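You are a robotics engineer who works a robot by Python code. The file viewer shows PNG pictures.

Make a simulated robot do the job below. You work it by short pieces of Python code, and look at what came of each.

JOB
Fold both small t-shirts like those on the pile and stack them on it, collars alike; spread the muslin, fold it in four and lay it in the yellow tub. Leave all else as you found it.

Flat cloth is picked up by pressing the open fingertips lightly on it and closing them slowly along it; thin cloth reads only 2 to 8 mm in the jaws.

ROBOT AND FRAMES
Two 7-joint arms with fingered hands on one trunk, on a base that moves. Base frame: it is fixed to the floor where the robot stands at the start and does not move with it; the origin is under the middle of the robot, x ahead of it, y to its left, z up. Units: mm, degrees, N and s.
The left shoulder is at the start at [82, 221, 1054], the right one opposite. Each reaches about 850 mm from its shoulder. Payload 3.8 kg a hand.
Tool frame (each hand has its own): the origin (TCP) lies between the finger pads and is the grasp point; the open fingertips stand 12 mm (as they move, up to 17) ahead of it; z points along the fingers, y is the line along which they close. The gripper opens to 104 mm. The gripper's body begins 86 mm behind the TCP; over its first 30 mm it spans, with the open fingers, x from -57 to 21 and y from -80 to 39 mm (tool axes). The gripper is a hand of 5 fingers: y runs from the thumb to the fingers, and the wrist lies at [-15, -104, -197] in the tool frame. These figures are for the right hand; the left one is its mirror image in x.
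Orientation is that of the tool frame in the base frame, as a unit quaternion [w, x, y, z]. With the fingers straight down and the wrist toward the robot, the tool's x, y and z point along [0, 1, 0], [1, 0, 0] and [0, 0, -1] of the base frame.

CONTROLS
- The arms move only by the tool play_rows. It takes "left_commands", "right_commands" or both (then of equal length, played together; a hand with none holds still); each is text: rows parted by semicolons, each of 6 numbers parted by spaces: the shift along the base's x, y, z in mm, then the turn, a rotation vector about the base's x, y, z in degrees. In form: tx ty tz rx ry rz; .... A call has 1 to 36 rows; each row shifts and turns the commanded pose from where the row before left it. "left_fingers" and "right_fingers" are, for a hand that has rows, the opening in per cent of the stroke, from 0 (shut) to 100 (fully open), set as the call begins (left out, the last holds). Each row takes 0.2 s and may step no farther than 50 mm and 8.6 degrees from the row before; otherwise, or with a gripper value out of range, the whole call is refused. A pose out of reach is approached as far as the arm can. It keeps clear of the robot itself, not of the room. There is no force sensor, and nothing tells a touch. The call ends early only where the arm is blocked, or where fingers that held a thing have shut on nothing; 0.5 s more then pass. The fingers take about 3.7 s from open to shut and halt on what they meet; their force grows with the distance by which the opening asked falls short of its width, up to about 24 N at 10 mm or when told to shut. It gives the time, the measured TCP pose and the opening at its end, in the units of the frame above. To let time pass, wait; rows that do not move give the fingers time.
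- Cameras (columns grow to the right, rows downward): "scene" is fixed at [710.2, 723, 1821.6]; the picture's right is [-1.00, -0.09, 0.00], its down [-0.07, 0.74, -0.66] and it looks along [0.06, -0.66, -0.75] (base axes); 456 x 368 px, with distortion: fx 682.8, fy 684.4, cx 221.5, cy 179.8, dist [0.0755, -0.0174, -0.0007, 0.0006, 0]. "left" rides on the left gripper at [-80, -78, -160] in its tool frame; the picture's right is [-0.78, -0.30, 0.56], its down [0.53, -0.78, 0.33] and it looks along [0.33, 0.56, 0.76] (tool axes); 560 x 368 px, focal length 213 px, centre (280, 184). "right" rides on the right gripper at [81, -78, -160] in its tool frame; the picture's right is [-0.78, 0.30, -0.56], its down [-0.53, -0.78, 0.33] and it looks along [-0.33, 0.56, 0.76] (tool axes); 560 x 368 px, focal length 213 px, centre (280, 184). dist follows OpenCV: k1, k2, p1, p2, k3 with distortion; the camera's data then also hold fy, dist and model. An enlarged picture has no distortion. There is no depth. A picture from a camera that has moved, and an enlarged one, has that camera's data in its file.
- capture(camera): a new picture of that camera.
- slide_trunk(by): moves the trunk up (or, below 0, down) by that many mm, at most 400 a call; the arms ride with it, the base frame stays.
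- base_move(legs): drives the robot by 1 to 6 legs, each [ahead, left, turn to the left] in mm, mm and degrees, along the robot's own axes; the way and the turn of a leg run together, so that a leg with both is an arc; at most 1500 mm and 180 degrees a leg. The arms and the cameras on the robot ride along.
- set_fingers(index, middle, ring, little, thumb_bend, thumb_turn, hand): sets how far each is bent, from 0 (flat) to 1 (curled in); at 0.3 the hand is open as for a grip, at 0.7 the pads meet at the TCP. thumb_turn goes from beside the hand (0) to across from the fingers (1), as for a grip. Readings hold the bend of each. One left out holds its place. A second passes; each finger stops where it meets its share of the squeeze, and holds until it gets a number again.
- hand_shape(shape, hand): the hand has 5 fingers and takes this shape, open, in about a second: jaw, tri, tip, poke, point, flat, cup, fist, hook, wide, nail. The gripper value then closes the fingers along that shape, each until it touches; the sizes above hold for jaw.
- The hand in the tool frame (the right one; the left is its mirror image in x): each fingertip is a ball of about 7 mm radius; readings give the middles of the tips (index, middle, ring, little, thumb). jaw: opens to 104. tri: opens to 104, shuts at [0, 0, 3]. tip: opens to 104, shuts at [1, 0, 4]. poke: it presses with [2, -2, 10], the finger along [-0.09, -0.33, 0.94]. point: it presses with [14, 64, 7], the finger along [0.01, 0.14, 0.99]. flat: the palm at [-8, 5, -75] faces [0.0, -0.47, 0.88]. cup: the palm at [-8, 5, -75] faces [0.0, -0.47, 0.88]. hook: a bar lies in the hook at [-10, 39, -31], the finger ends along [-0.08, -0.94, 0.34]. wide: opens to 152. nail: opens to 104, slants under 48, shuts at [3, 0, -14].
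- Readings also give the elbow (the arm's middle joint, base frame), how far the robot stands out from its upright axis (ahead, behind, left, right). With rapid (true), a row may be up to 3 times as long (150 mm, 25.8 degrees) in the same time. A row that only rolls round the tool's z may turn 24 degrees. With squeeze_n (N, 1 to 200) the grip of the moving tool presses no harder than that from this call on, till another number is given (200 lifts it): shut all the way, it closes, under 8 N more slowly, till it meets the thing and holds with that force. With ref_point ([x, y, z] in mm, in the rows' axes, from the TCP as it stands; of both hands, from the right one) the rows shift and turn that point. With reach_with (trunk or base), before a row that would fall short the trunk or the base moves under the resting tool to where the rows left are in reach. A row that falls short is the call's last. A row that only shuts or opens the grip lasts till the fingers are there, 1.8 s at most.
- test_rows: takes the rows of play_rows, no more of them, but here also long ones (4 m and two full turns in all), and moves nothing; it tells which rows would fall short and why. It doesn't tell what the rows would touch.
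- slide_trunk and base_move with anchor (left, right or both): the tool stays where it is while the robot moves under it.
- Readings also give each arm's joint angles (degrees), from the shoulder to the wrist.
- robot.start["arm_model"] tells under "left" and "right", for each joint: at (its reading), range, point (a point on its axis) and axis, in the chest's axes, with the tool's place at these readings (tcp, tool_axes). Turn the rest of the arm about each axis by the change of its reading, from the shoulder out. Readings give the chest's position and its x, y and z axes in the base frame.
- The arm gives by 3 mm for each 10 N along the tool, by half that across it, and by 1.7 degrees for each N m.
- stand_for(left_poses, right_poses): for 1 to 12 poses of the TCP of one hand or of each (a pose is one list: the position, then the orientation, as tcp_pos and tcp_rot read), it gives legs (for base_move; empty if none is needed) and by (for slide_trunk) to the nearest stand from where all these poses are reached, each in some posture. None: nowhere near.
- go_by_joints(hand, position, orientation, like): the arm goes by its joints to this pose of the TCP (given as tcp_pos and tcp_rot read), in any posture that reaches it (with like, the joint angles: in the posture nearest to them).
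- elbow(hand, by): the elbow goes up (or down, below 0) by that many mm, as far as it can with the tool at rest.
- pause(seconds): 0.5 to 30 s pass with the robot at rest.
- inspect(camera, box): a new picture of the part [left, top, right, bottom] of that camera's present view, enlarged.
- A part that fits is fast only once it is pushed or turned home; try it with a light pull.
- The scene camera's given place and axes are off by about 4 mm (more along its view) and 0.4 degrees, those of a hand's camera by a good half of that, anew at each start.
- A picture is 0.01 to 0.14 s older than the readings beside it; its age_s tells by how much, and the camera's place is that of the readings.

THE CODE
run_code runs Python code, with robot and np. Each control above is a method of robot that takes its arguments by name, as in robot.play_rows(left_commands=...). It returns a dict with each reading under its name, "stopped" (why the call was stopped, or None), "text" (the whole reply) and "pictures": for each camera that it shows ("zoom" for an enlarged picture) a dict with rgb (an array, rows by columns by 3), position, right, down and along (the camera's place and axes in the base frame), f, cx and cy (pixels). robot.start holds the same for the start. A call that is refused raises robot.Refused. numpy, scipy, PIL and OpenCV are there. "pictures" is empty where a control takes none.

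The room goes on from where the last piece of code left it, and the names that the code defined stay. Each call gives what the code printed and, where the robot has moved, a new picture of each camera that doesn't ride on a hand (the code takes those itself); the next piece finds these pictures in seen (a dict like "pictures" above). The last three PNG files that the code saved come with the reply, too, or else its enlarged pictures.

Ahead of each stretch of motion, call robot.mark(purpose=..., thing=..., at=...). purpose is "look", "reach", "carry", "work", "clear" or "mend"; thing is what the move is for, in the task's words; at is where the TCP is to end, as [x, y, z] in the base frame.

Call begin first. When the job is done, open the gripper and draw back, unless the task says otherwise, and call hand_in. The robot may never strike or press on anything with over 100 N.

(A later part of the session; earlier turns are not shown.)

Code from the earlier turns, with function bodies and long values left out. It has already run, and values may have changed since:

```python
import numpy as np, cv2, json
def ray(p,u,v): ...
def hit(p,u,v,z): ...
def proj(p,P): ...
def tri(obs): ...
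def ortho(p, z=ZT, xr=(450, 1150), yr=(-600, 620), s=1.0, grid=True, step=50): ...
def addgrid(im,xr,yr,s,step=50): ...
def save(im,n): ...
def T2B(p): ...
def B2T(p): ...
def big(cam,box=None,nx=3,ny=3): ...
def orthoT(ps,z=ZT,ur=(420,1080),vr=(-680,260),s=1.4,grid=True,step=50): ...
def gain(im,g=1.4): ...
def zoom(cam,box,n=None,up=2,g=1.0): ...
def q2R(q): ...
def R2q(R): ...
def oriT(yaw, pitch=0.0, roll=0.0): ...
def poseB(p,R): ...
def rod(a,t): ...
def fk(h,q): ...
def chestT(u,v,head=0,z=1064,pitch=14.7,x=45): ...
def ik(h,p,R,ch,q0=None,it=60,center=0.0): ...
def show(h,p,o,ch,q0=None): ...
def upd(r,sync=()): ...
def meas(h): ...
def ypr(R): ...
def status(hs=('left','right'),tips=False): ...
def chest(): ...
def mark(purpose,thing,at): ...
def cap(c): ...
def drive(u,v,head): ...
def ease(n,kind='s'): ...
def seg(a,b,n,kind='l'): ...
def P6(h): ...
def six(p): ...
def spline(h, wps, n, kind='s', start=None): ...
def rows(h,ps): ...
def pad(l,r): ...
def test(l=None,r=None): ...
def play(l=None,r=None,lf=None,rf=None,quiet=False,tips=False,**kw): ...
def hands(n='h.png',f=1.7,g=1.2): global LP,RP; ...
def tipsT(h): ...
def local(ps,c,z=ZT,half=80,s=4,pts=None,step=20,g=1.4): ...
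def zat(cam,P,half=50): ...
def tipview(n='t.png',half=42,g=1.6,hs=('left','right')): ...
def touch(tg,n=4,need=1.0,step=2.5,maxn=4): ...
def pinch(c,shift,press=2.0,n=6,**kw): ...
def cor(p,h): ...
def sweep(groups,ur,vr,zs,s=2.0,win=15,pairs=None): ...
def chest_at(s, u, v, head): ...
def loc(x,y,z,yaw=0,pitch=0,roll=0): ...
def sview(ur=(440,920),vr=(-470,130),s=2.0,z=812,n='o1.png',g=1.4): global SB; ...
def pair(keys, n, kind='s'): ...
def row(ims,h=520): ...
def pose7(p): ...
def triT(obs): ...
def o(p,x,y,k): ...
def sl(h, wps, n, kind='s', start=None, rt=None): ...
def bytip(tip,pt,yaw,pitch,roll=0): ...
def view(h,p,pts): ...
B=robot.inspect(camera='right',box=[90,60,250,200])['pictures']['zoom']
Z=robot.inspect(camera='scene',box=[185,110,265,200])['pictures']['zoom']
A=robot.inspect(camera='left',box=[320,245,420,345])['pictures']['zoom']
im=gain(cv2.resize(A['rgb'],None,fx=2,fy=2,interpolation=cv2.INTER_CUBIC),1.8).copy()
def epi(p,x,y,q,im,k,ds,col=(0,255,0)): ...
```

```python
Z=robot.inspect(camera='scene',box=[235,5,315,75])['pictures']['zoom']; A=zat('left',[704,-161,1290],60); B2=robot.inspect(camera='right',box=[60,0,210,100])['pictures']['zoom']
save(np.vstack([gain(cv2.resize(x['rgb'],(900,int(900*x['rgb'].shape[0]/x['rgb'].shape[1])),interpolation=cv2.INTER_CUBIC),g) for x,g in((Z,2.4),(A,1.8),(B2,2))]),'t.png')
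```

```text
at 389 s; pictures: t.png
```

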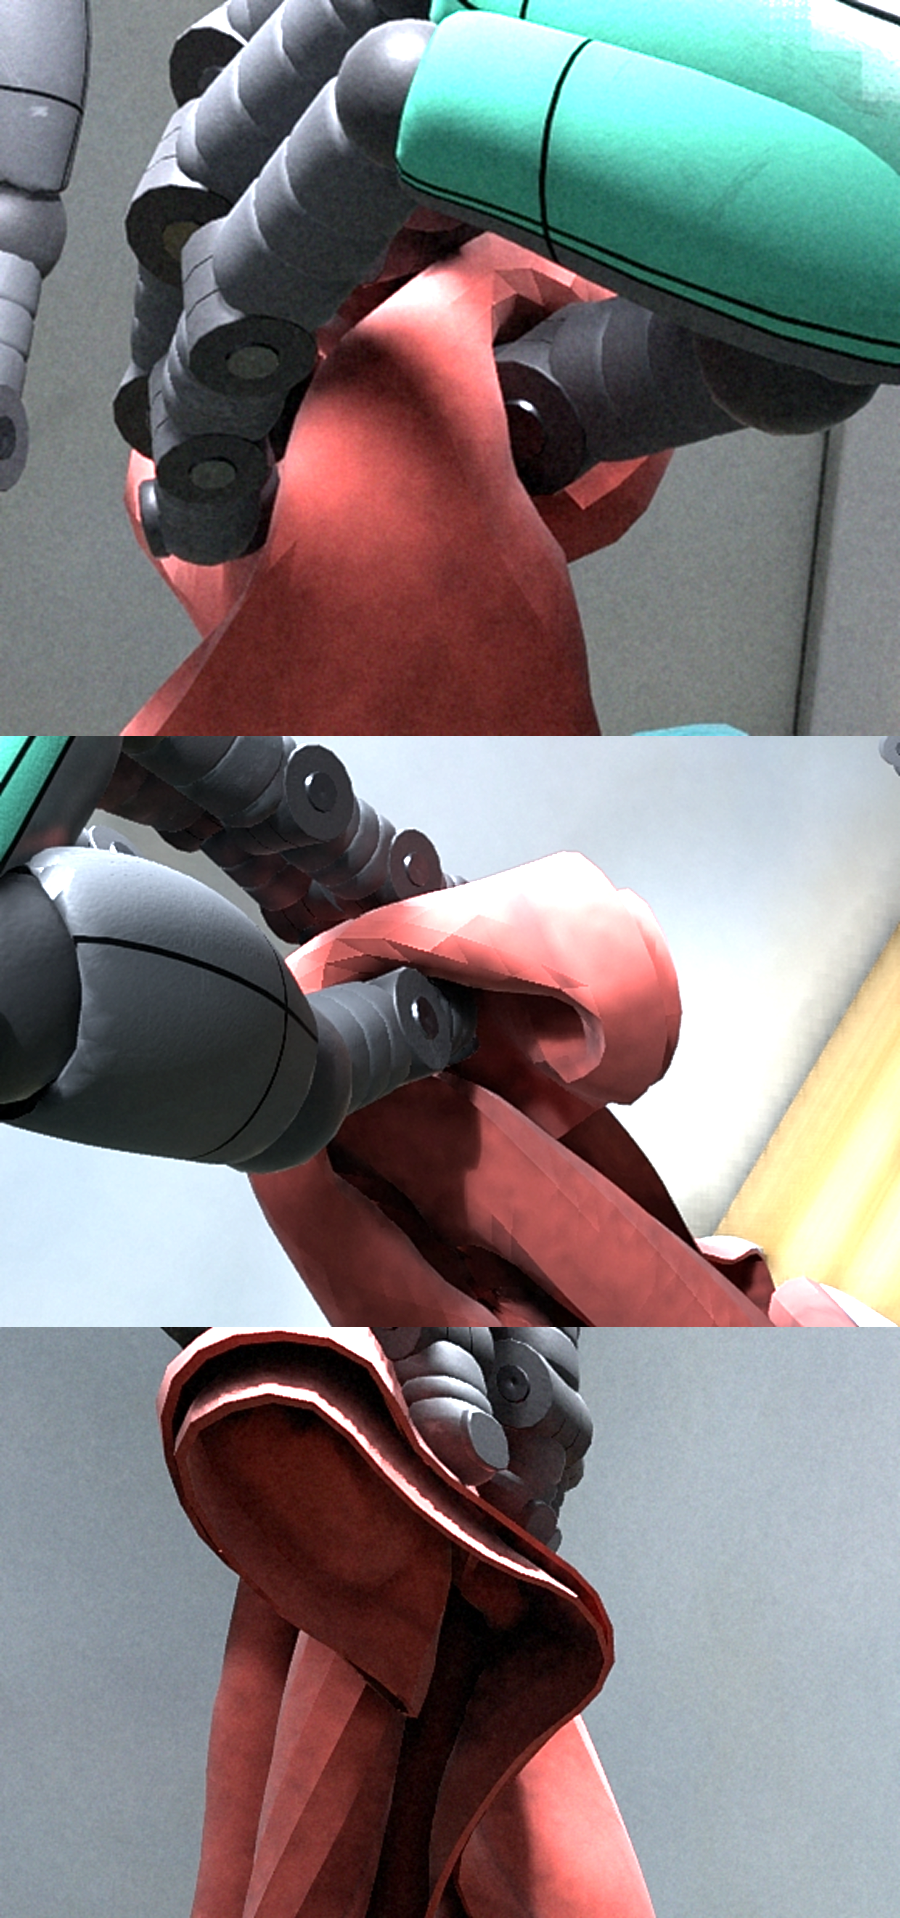

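```python
r=sl('right',[[728,-290,1185,2,15,52],[712,-222,1205,-12,0,62]],10)
r2=sl('right',[[723,-160,1197,-12,0,62],[731,-164,1160,-12,0,75]],8,start=r[-1])
t=test(None,r+r2)
if t['text'].startswith('every'):
    play(None,r,rf=35,tips=True); hands()
    B3=zat('right',[718,-172,1180],90); A3=robot.inspect(camera='left',box=[320,225,440,345])['pictures']['zoom']
    save(np.vstack([gain(cv2.resize(x['rgb'],None,fx=1.8,fy=1.8,interpolation=cv2.INTER_CUBIC),g) for x,g in((B3,1.8),(A3,1.8))]),'t.png')
```

```text
right 18 max step 20.7 mm 6.7 deg
every row is in reach
right fingertips at the last pose, as now bent (base frame): [[781.0, 48.0, 1165.0], [781.0, 44.0, 1148.0], [783.0, 36.0, 1133.0], [785.0, 20.0, 1121.0], [714.0, 41.0, 1159.0]]
t 391.1 stopped None base [ 139. -213.] -0.8 chest [ 151. -213. 1148.] [-221.0, 236.0]
  right [ 713.2 -222.9 1204.6] [-12.   -0.1  62.1] dev [ 1.2 -0.9 -0.4] w 37.8 q [ 86.  40. -50. 108.  62. -60.  97.] elb [ 418. -611. 1108.]
    tips [[6.2, 24.9, 4.4], [-11.2, 25.5, 4.1], [-27.2, 26.5, -0.4], [-42.6, 27.4, -12.4], [-0.4, -25.4, 3.1]] [0.56, 0.56, 0.56, 0.56, 0.55, 1.0]
at 391 s; pictures: scene, h.png, t.png
```

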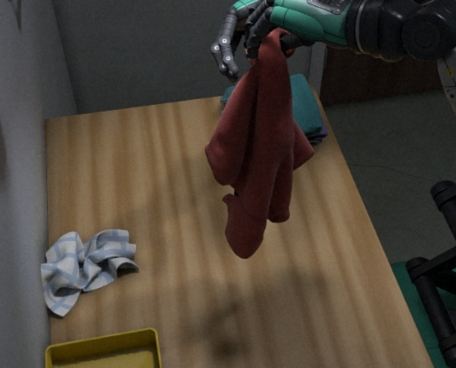

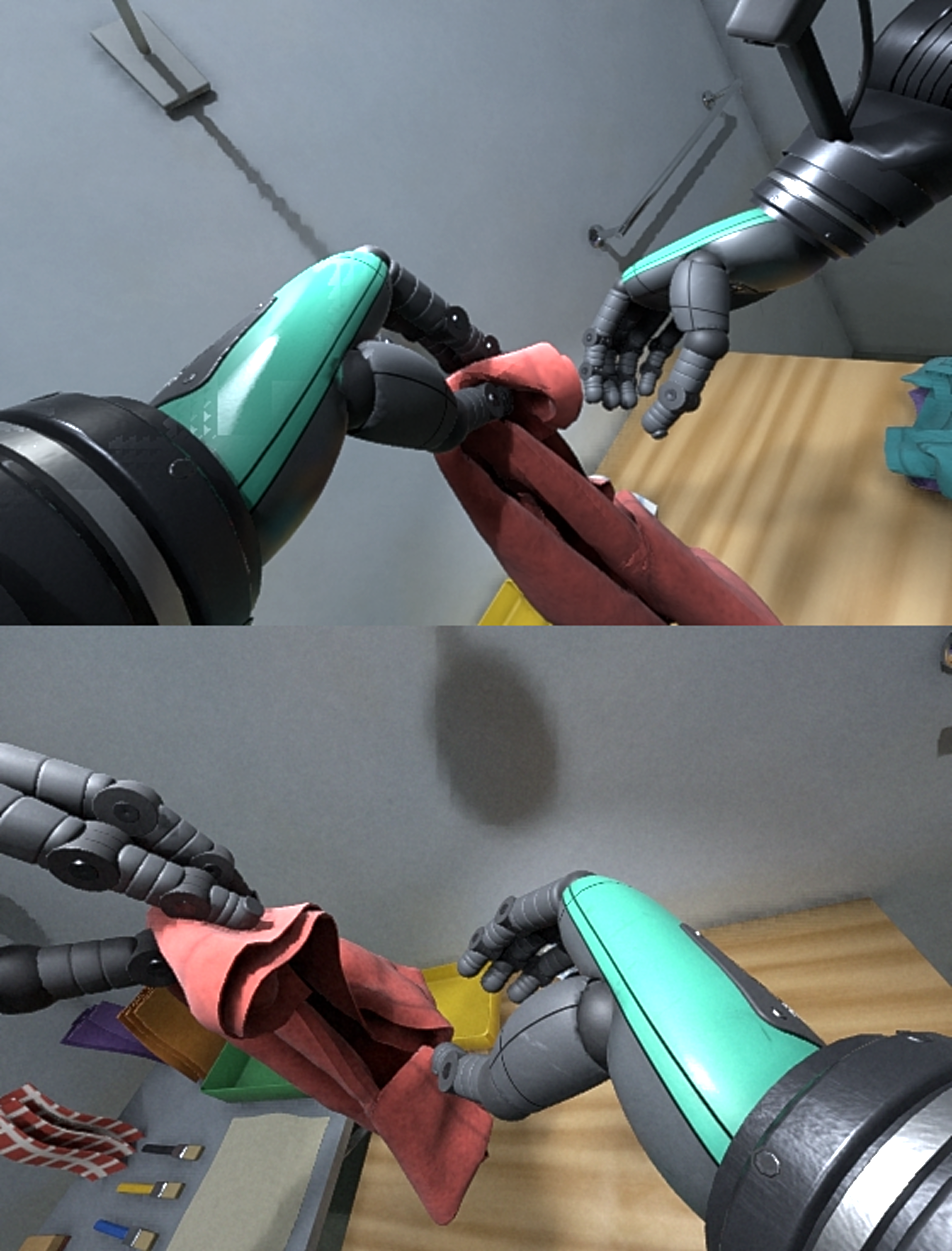

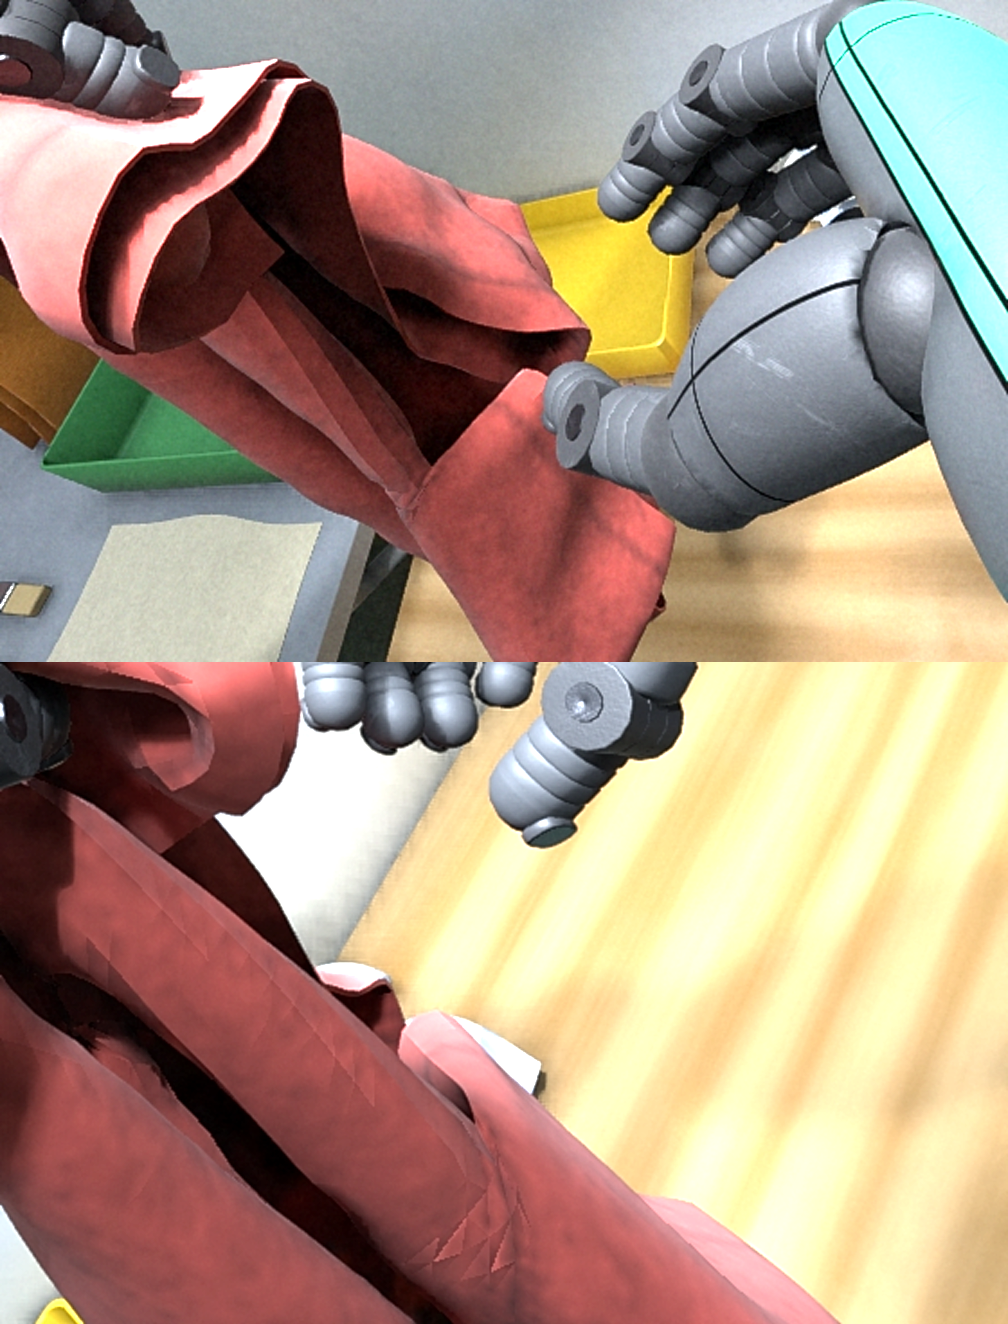

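```python
for n,b,c_ in(('front bend',(510,502),(588,330)),('cuff',(412,442),(527,370)),('back kink',(343,275),(408,345)),('armpit',(185,355),(420,490)),('bump',(643,488),(520,208)),('front',(412,250),(410,297)),('front2',(445,400),(510,330)),('back2',(370,400),(470,372))):
    print(n,triT([o(B,*b,2),o(B3,*c_,1.8)]))
im=gain(cv2.resize(B3['rgb'],None,fx=1.8,fy=1.8,interpolation=cv2.INTER_CUBIC),1.8).copy()
for (x,y),col in(((460,548),(0,255,0)),((345,275),(255,255,0)),((370,400),(0,255,255)),((412,250),(255,255,255))):
    epi(B,x/2,y/2,B3,im,1.8,range(310,361,10),col)
save(im,'t.png')
```

```text
front bend (array([ 731.1, -182.4, 1153.5]), [0.4, 0.4])
cuff (array([ 713.3, -170.6, 1165.4]), [0.6, 0.6])
back kink (array([ 704.8, -155.8, 1201.3]), [0.2, 0.2])
armpit (array([ 674.8, -154.4, 1179.2]), [0.8, 0.8])
bump (array([ 790.9, -139.7, 1150.5]), [0.6, 0.6])
front (array([ 716.4, -159. , 1209.2]), [1.3, 1.3])
front2 (array([ 721.2, -169. , 1175.8]), [0.3, 0.3])
back2 (array([ 710.3, -155.4, 1172.9]), [0.2, 0.2])
310 [ 717. -191. 1144.]; 320 [ 720. -182. 1142.]; 330 [ 724. -173. 1140.]; 340 [ 728. -164. 1138.]; 350 [ 732. -155. 1136.]; 360 [ 736. -146. 1134.]; 
310 [ 698. -177. 1202.]; 320 [ 701. -167. 1202.]; 330 [ 704. -158. 1201.]; 340 [ 708. -148. 1201.]; 350 [ 711. -139. 1201.]; 360 [ 714. -129. 1201.]; 
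310 [ 702. -180. 1176.]; 320 [ 705. -170. 1175.]; 330 [ 708. -161. 1174.]; 340 [ 712. -152. 1172.]; 350 [ 715. -142. 1171.]; 360 [ 719. -133. 1170.]; 
310 [ 709. -181. 1209.]; 320 [ 713. -171. 1210.]; 330 [ 716. -162. 1210.]; 340 [ 720. -153. 1210.]; 350 [ 724. -143. 1210.]; 360 [ 727. -134. 1210.];
at 391 s; pictures: t.png
```

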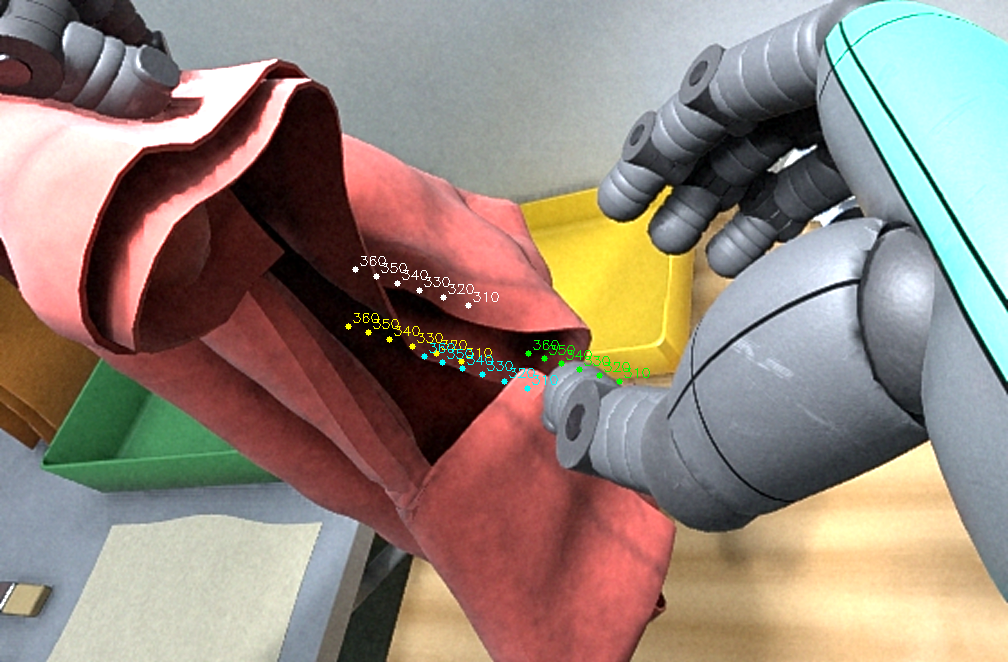

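```python
r=sl('right',[[714,-185,1201,-17,0,62],[716,-154,1196,-20,0,62]],5)
r+=sl('right',[[724,-154,1176,-21,0,64],[735,-158,1159,-22,0,66]],5,start=r[-1])
t=test(None,r)
if t['text'].startswith('every'):
    play(None,r,tips=True)
    B4=zat('right',[728,-165,1165],75); Z=robot.inspect(camera='scene',box=[185,95,285,195])['pictures']['zoom']
    save(np.vstack([gain(cv2.resize(x['rgb'],(1000,int(1000*x['rgb'].shape[0]/x['rgb'].shape[1])),interpolation=cv2.INTER_CUBIC),g) for x,g in((B4,2),(Z,2.2))]),'t.png')
```

```text
right 10 max step 17.0 mm 2.1 deg
every row is in reach
right fingertips at the last pose, as now bent (base frame): [[776.0, 51.0, 1163.0], [775.0, 44.0, 1147.0], [775.0, 34.0, 1133.0], [775.0, 17.0, 1124.0], [725.0, 53.0, 1157.0]]
t 394.0 stopped None base [ 139. -213.] -0.8 chest [ 150. -213. 1149.] [-221.0, 236.0]
  right [ 735.2 -158.8 1158.3] [-21.8  -0.   65.9] dev [ 0.2 -0.8 -0.7] w 37.8 q [ 82.  30. -58. 107.  36. -61. 118.] elb [ 443. -563. 1085.]
    tips [[6.2, 24.9, 4.4], [-11.2, 25.5, 4.1], [-27.2, 26.5, -0.4], [-42.6, 27.4, -12.4], [-0.4, -25.4, 3.1]] [0.56, 0.56, 0.56, 0.56, 0.55, 1.0]
at 395 s; pictures: scene, t.png
```

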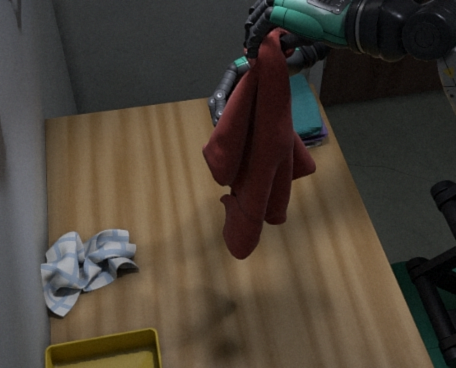

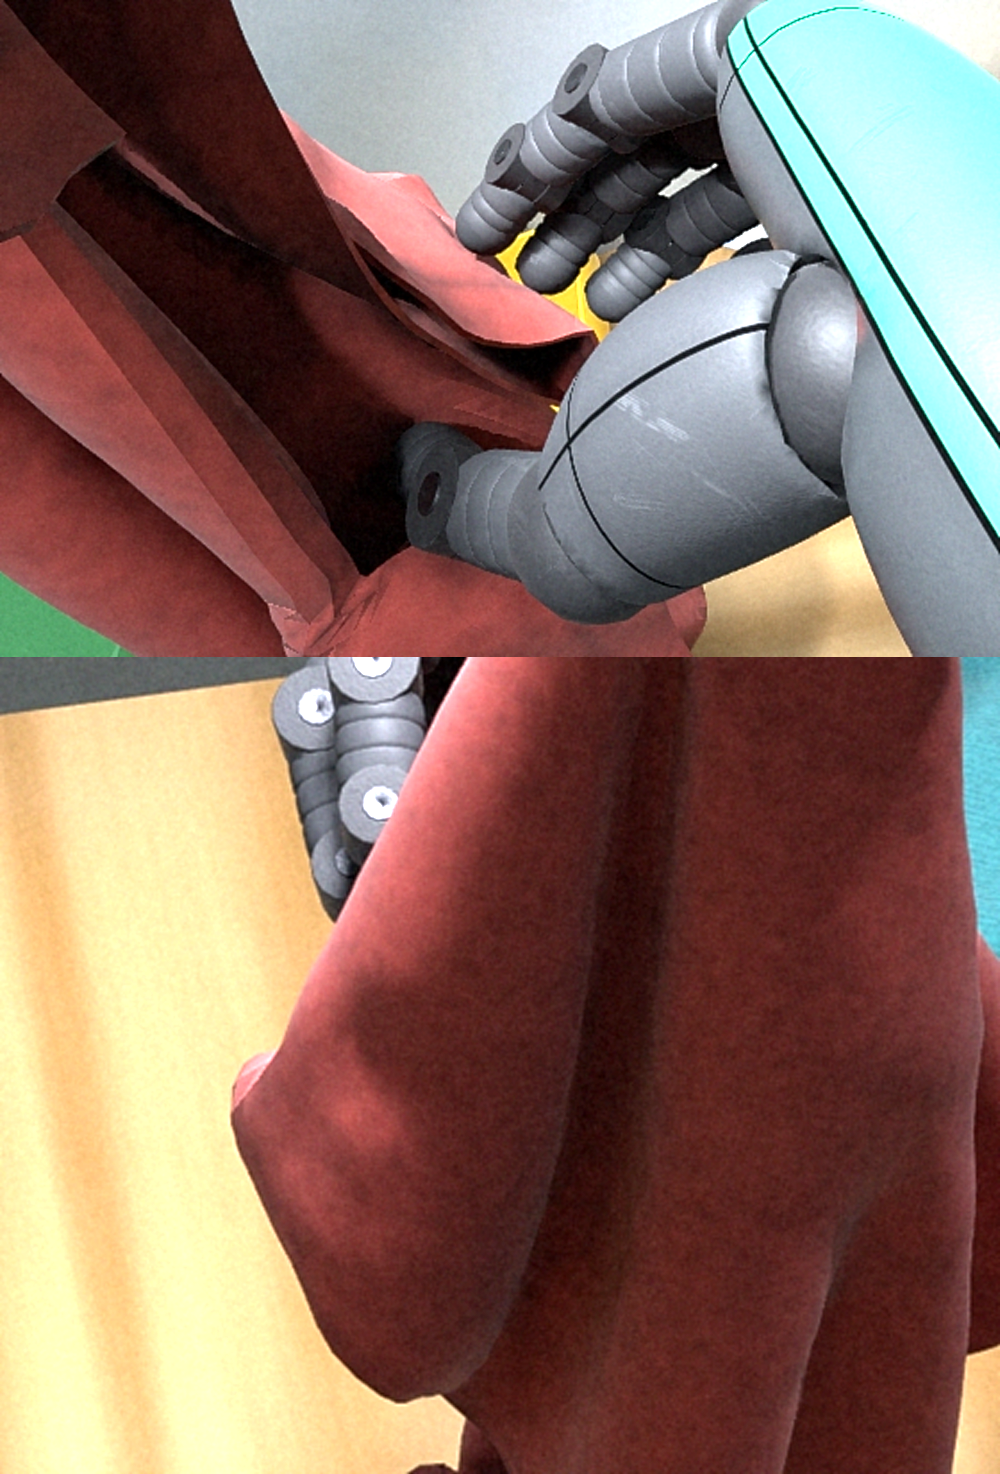

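```python
p=P6('right'); q=p+[1,4,0,0,0,0]
play(None,seg(p,q,3)+[q]*5,rf=0,tips=True,squeeze_n=20)
B4=zat('right',[728,-165,1165],75); A3=robot.inspect(camera='left',box=[300,205,440,345])['pictures']['zoom']
save(np.vstack([gain(cv2.resize(x['rgb'],(1000,int(1000*x['rgb'].shape[0]/x['rgb'].shape[1])),interpolation=cv2.INTER_CUBIC),g) for x,g in((B4,2),(A3,2))]),'t.png')
```

```text
t 396.8 stopped None base [ 139. -213.] -0.8 chest [ 150. -213. 1149.] [-221.0, 236.0]
  right [ 736.5 -154.9 1158.8] [-21.7   0.   65.9] dev [ 0.5 -0.9 -0.2] w 0.0 q [ 82.  29. -58. 106.  36. -61. 118.] elb [ 445. -560. 1085.]
    tips [[6.1, 3.3, 3.7], [-11.4, 2.4, 6.4], [-27.8, -1.2, 0.6], [-43.5, 1.4, -11.6], [0.1, -12.6, 5.0]] [0.69, 0.71, 0.72, 0.72, 0.7, 1.0]
at 398 s; pictures: scene, t.png
```

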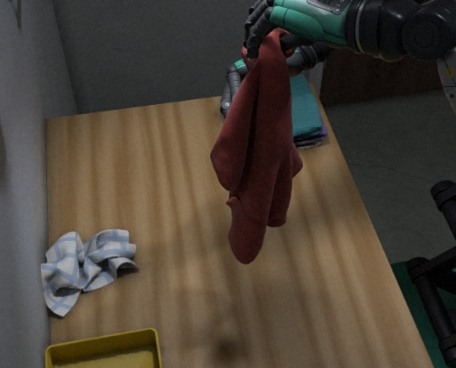

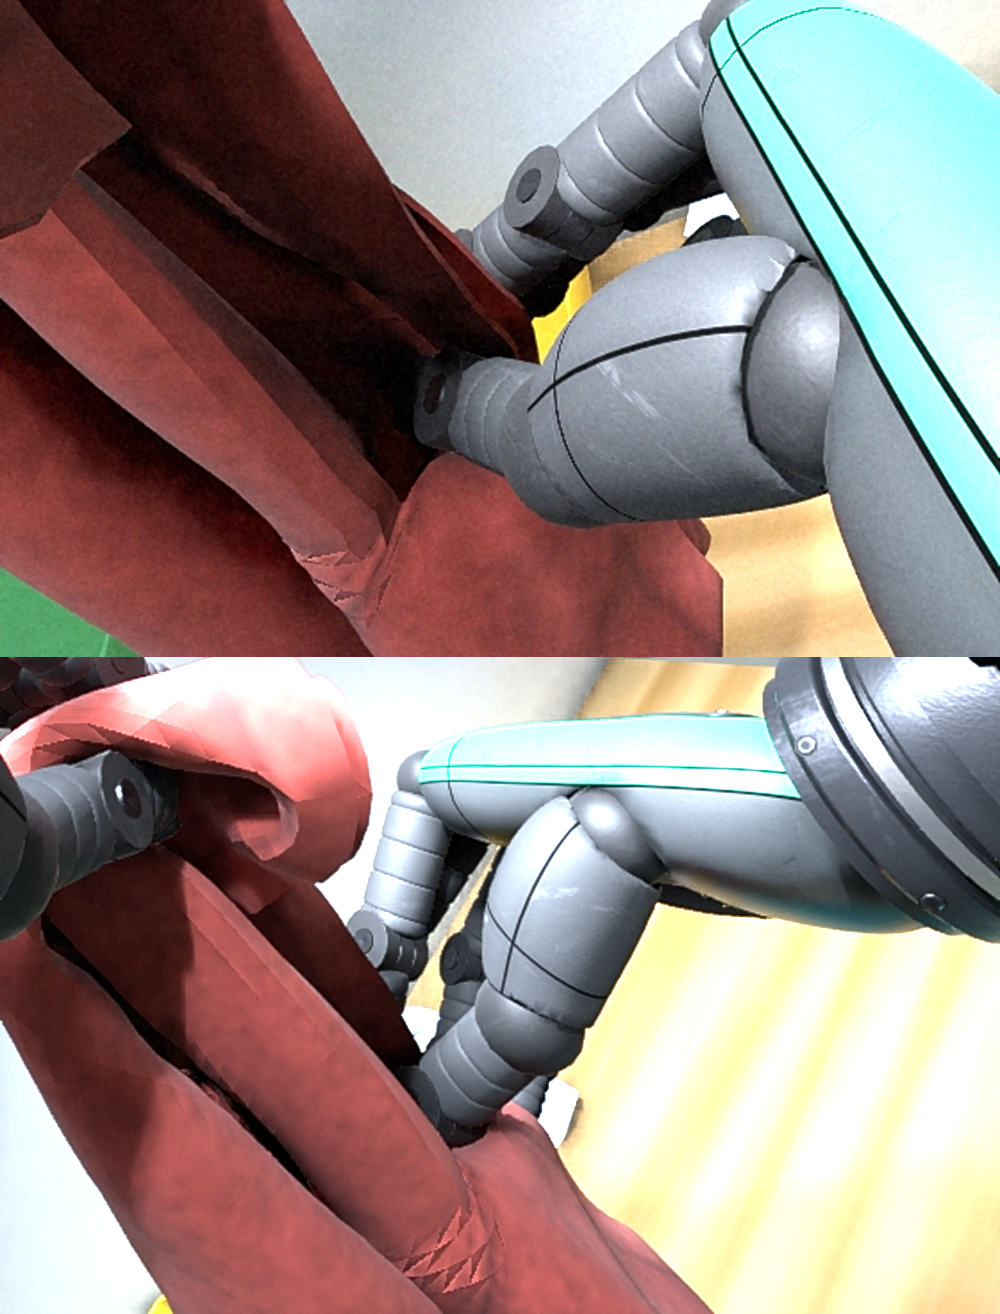

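```python
mark('work','red t-shirt: hang it from the hem corner in the right hand',[715,-280,1320])
r=sl('right',[[745,-225,1200,0,15,45],[730,-275,1275,25,30,15],[715,-280,1325,40,35,0]],13)
l=sl('left',[[702,-150,1295,-42,35,0],[695,-150,1260,-40,35,-5],[690,-185,1225,-35,35,-10]],13)
for a,b in zip(l,r): print(round(np.linalg.norm(a[:3]-b[:3])),end=' ')
t=test(l,r)
if t['text'].startswith('every'):
    play(l,r,tips=True); hands()
```

```text
148 141 133 124 117 113 114 117 120 123 127 134 140 left 13 max step 10.2 mm 1.2 deg
right 13 max step 21.5 mm 7.8 deg
every row is in reach
left fingertips at the last pose, as now bent (base frame): [[713.0, -5.0, 1226.0], [723.0, 13.0, 1221.0], [727.0, 34.0, 1221.0], [727.0, 51.0, 1229.0], [705.0, 7.0, 1215.0]]
right fingertips at the last pose, as now bent (base frame): [[762.0, -67.0, 1323.0], [773.0, -73.0, 1321.0], [788.0, -91.0, 1323.0], [797.0, -103.0, 1336.0], [760.0, -81.0, 1315.0]]
t 401.3 stopped None base [ 139. -213.] -0.8 chest [ 150. -213. 1148.] [-221.0, 236.0]
  left [ 688.9 -187.8 1228.5] [-35.2  35.4 -10.2] dev [-1.1 -2.8  3.5] w 0.0 q [ 88.  43. -45. 109.  70. -59.  29.] elb [ 424.  188. 1121.]
    tips [[-13.8, 2.9, 4.6], [7.0, 5.4, 7.0], [28.3, 0.5, 0.3], [43.1, 1.5, -12.4], [-4.8, -12.8, 2.8]] [0.68, 0.68, 0.71, 0.72, 0.69, 1.0]
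  right [ 715.5 -278.1 1321.6] [40.4 34.6 -0.3] dev [ 0.5  1.9 -3.4] w 0.0 q [108.  39. -53.  90.  82. -63.  14.] elb [ 420. -603. 1201.]
    tips [[7.1, 3.3, 3.8], [-7.0, 1.4, 5.2], [-27.8, -1.2, 0.6], [-43.5, 1.4, -11.6], [2.8, -12.1, 4.9]] [0.69, 0.71, 0.72, 0.72, 0.7, 1.0]
at 403 s; pictures: scene, h.png
```

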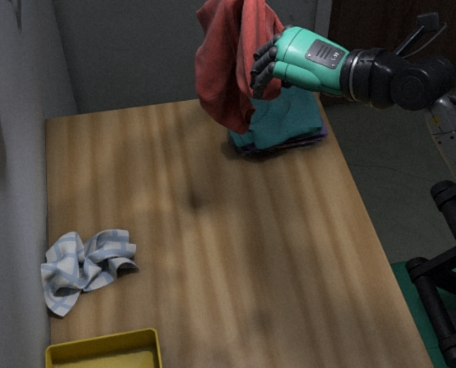

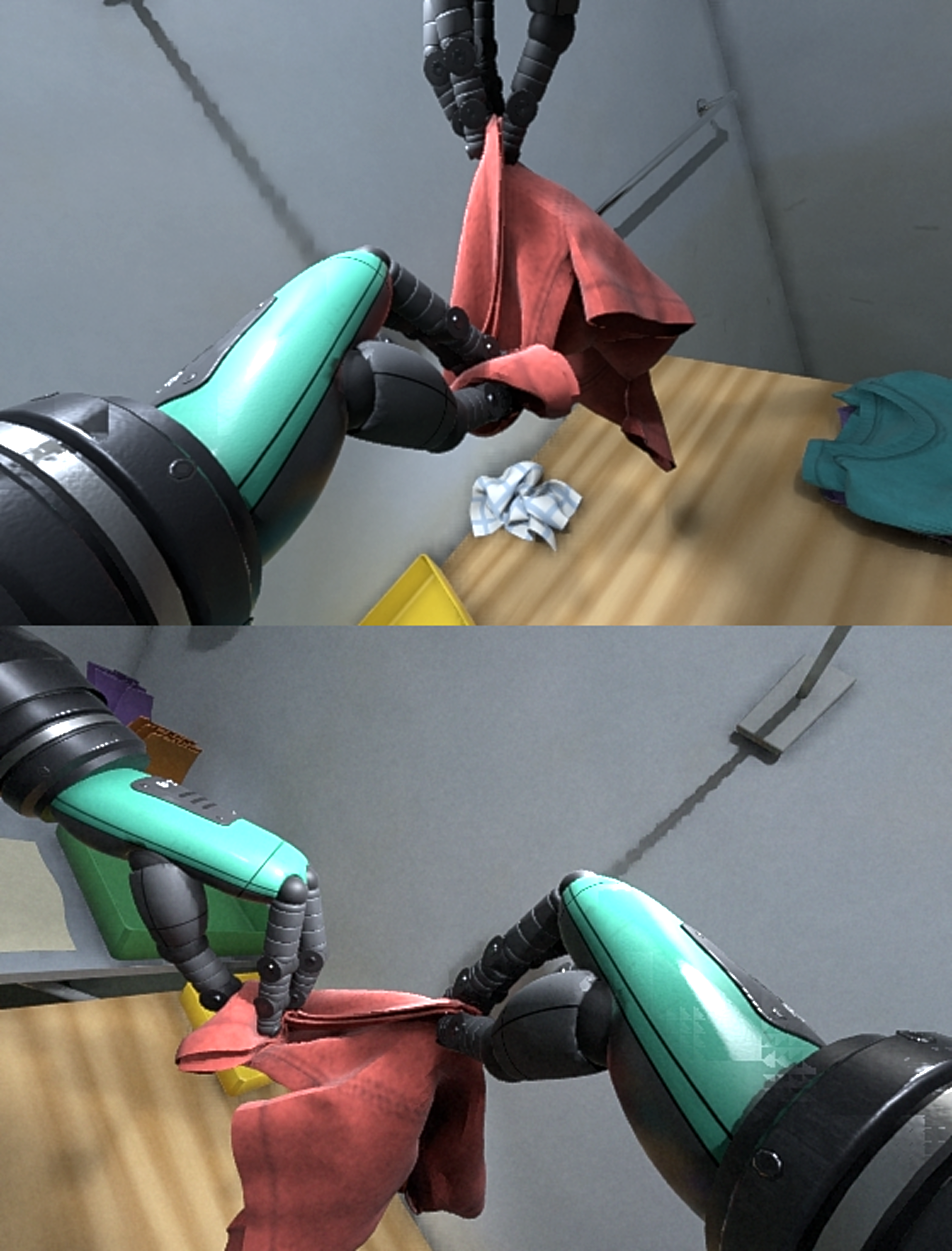

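```python
A3=robot.inspect(camera='left',box=[235,30,375,240])['pictures']['zoom']; A4=robot.inspect(camera='left',box=[255,45,335,125])['pictures']['zoom']; B4=robot.inspect(camera='right',box=[100,180,310,330])['pictures']['zoom']
save(np.vstack([gain(cv2.resize(x['rgb'],(1000,int(1000*x['rgb'].shape[0]/x['rgb'].shape[1])),interpolation=cv2.INTER_CUBIC),g) for x,g in((A3,1.5),(A4,1.5),(B4,1.5))]),'t.png')
```

```text
at 404 s; pictures: t.png
```

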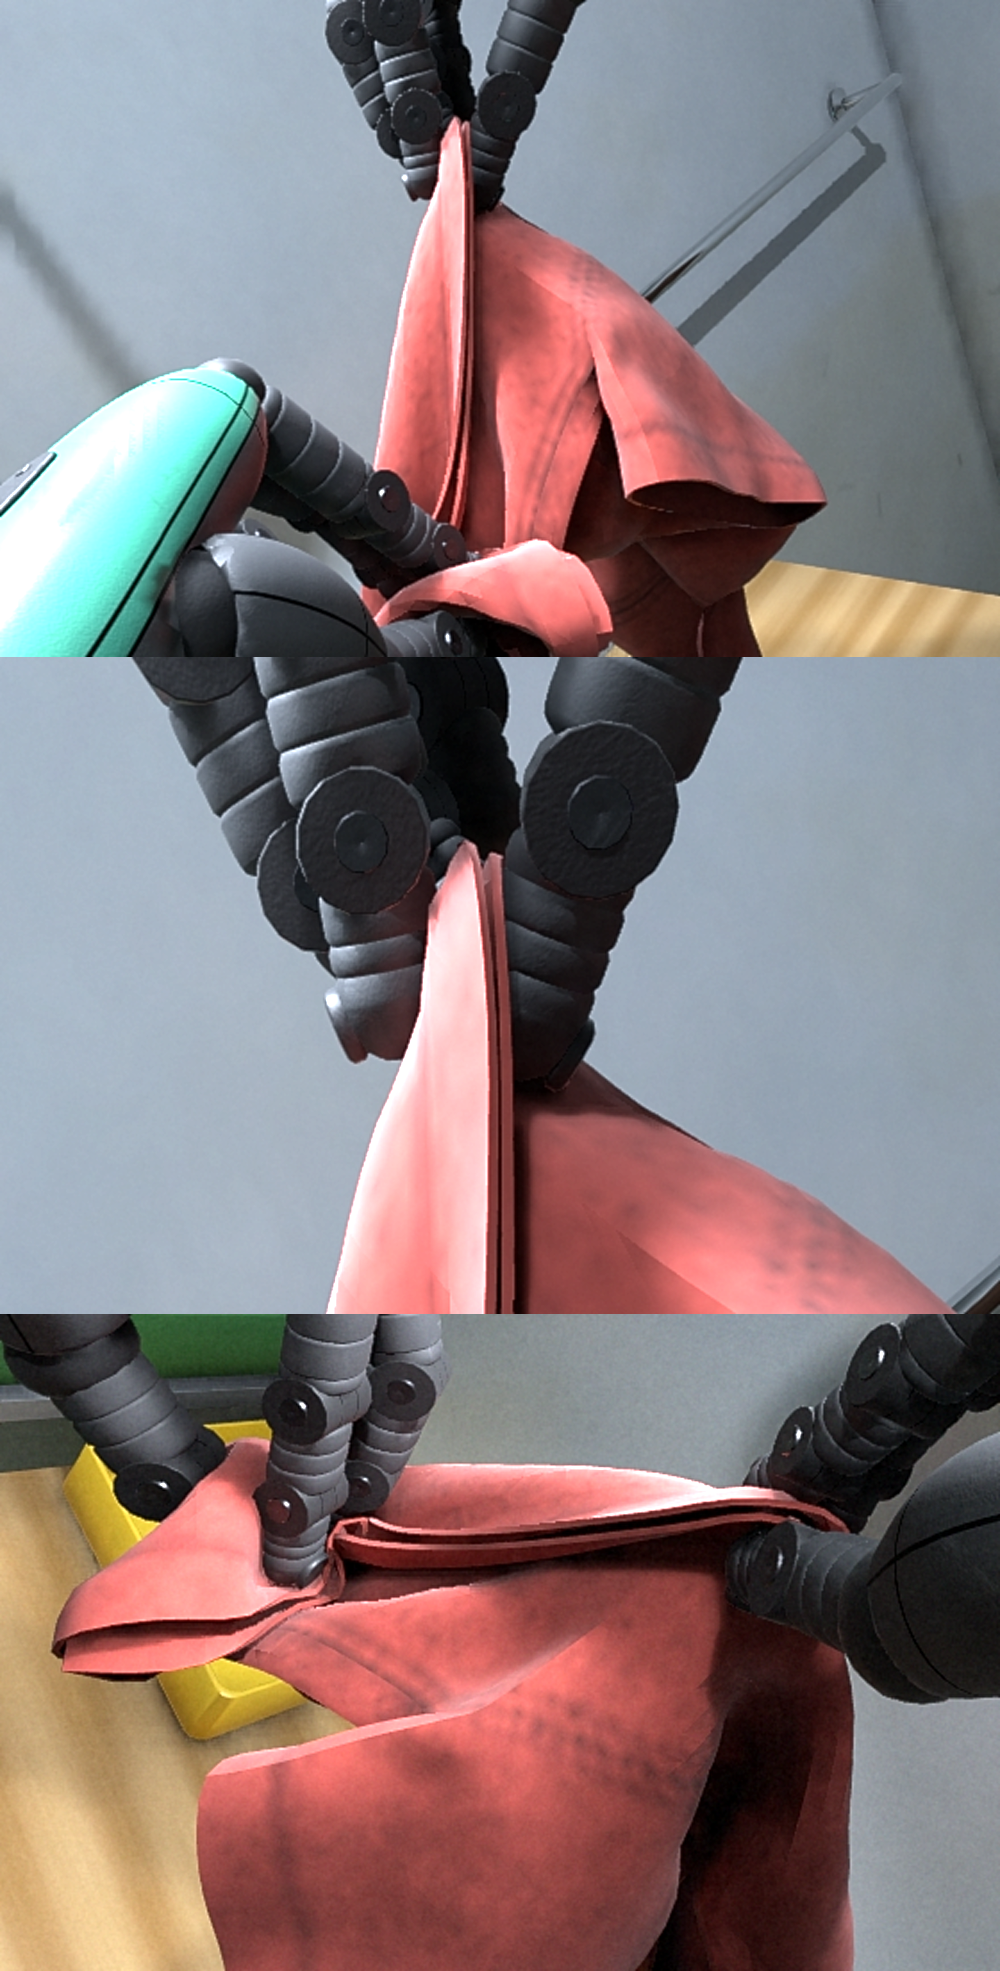

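```python
mark('mend','red t-shirt: free the stray fold from the right pinch',[717,-288,1333])
p=P6('right'); q=p+[2,-8,8,0,0,0]
play(None,[p]+seg(p,q,5),rf=0,squeeze_n=5,tips=True); status(['left'])
A3=robot.inspect(camera='left',box=[235,20,375,240])['pictures']['zoom']; B4=robot.inspect(camera='right',box=[100,180,310,330])['pictures']['zoom']
save(np.vstack([gain(cv2.resize(x['rgb'],(1000,int(1000*x['rgb'].shape[0]/x['rgb'].shape[1])),interpolation=cv2.INTER_CUBIC),g) for x,g in((A3,1.5),(B4,1.5))]),'t.png')
```

```text
t 405.6 stopped None base [ 139. -213.] -0.8 chest [ 151. -213. 1148.] [-221.0, 236.0]
  right [ 717.6 -287.  1331.5] [40.2 34.8 -0.1] dev [ 0.6  1.  -1.5] w 0.0 q [109.  39. -53.  88.  83. -63.  12.] elb [ 419. -603. 1204.]
    tips [[6.7, 5.2, 5.1], [-11.1, -0.8, 3.6], [-27.8, -1.2, 0.6], [-43.5, 1.4, -11.6], [3.0, -10.2, 4.5]] [0.68, 0.72, 0.72, 0.72, 0.7, 1.0]
t 405.6 stopped None base [ 139. -213.] -0.8 chest [ 151. -213. 1148.] [-221.0, 236.0]
  left [ 689.6 -187.5 1226.6] [-35.3  35.2 -10. ] dev [-0.4 -2.5  1.6] w 0.0 q [ 88.  43. -45. 109.  70. -59.  29.] elb [ 424.  188. 1121.]
at 407 s; pictures: scene, t.png
```

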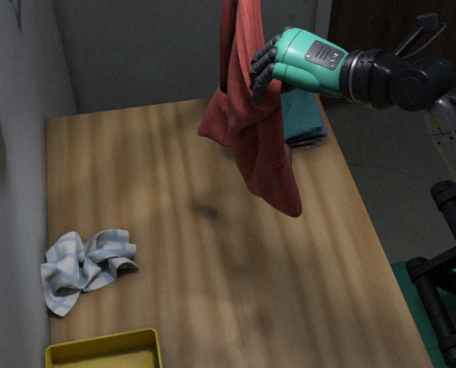

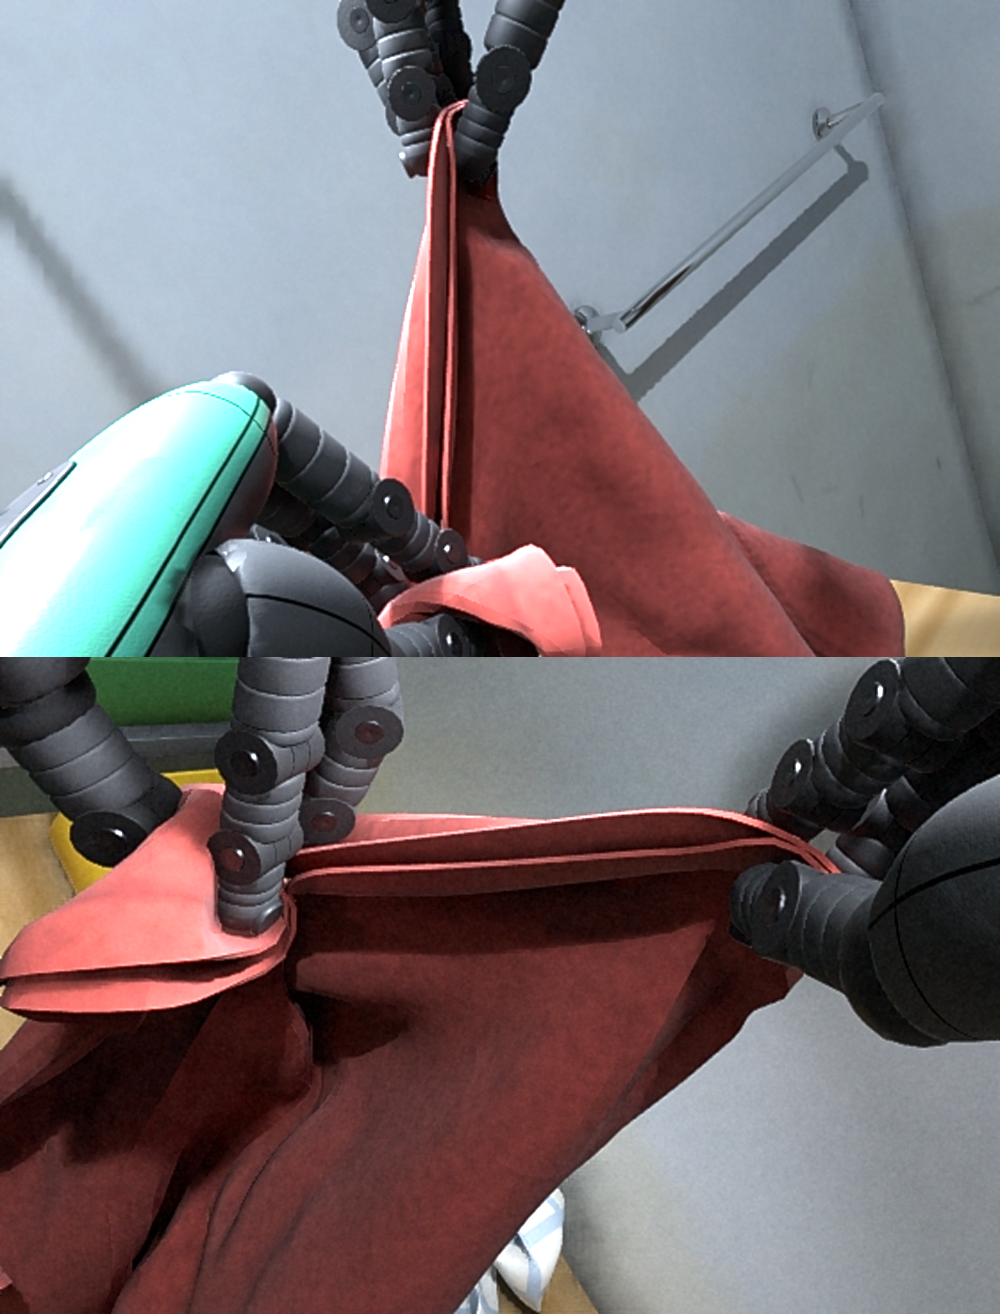

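```python
p=P6('right'); q=[715,-280,1325,40,35,0]
play(None,seg(p,q,3),rf=0,squeeze_n=20,quiet=True)
mark('clear','red t-shirt: let go of the bunch with the left hand',[700,-70,1130])
l=sl('left',[[688,-212,1200,-32,35,-12]],3); play(l,None,quiet=True)
l=[l[-1]]*2+sl('left',[[672,-160,1205,-28,35,-20],[690,-70,1130,-10,25,-45]],10)
t=test(l,None)
if t['text'].startswith('every'):
    play(l,None,lf=45,tips=True); status(['right'],tips=True); hands()
```

```text
left 12 max step 21.4 mm 4.4 deg
every row is in reach
left fingertips at the last pose, as now bent (base frame): [[684.0, 107.0, 1137.0], [692.0, 125.0, 1121.0], [691.0, 139.0, 1112.0], [689.0, 159.0, 1111.0], [672.0, 113.0, 1124.0]]
t 416.9 stopped None base [ 139. -213.] -0.8 chest [ 151. -213. 1147.] [-221.0, 236.0]
  left [ 689.9  -71.2 1130.1] [-10.1  25.  -44.8] dev [-0.1 -1.2  0.1] w 47.6 q [ 60.  67. -34. 113.  95. -38.  30.] elb [ 313.  268. 1080.]
    tips [[-6.3, 31.2, 4.6], [11.3, 30.5, 3.3], [26.5, 31.8, 0.0], [42.5, 33.0, -12.3], [-0.2, -31.5, 3.7]] [0.52, 0.52, 0.52, 0.52, 0.52, 1.0]
t 416.9 stopped None base [ 139. -213.] -0.8 chest [ 151. -213. 1147.] [-221.0, 236.0]
  right [ 715.3 -280.3 1325.1] [39.9 34.9  0.2] dev [ 0.3 -0.3  0.1] w 0.0 q [109.  39. -55.  90.  83. -62.  14.] elb [ 417. -605. 1204.]
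    tips [[5.4, 5.0, 4.6], [-11.5, -2.4, 3.0], [-27.8, -1.2, 0.6], [-43.5, 1.4, -11.6], [1.3, -8.8, 4.1]] [0.67, 0.72, 0.72, 0.72, 0.7, 1.0]
at 418 s; pictures: scene, h.png
```

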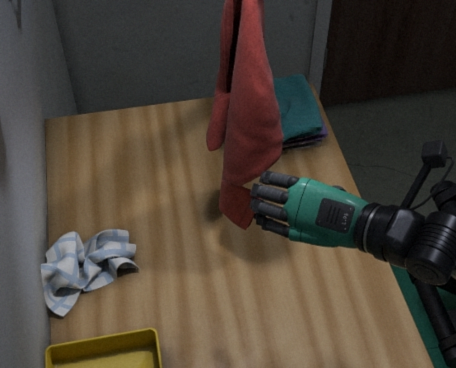

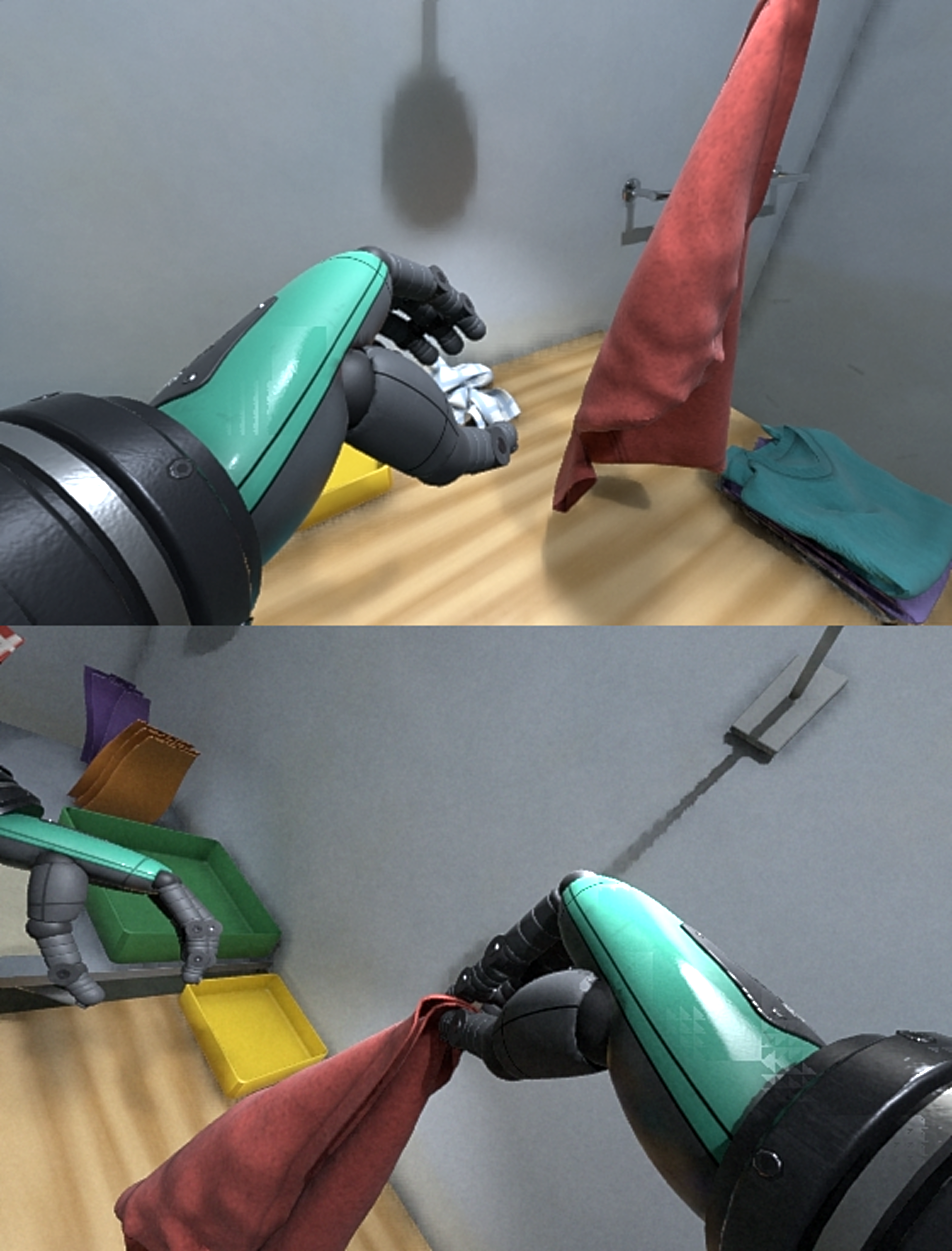

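```python
A=robot.inspect(camera='left',box=[320,90,500,310])['pictures']['zoom']; B=robot.inspect(camera='right',box=[50,220,270,368])['pictures']['zoom']; Z=robot.inspect(camera='scene',box=[185,70,315,235])['pictures']['zoom']
def stack(items,n='t.png',w=1000):
    save(np.vstack([gain(cv2.resize(x['rgb'],(w,int(w*x['rgb'].shape[0]/x['rgb'].shape[1])),interpolation=cv2.INTER_CUBIC),g) for x,g in items]),n)
stack([(A,1.7),(B,1.7)],'t.png',1120); stack([(Z,2.2)],'o1.png',912)
```

```text
at 422 s; pictures: t.png, o1.png
```

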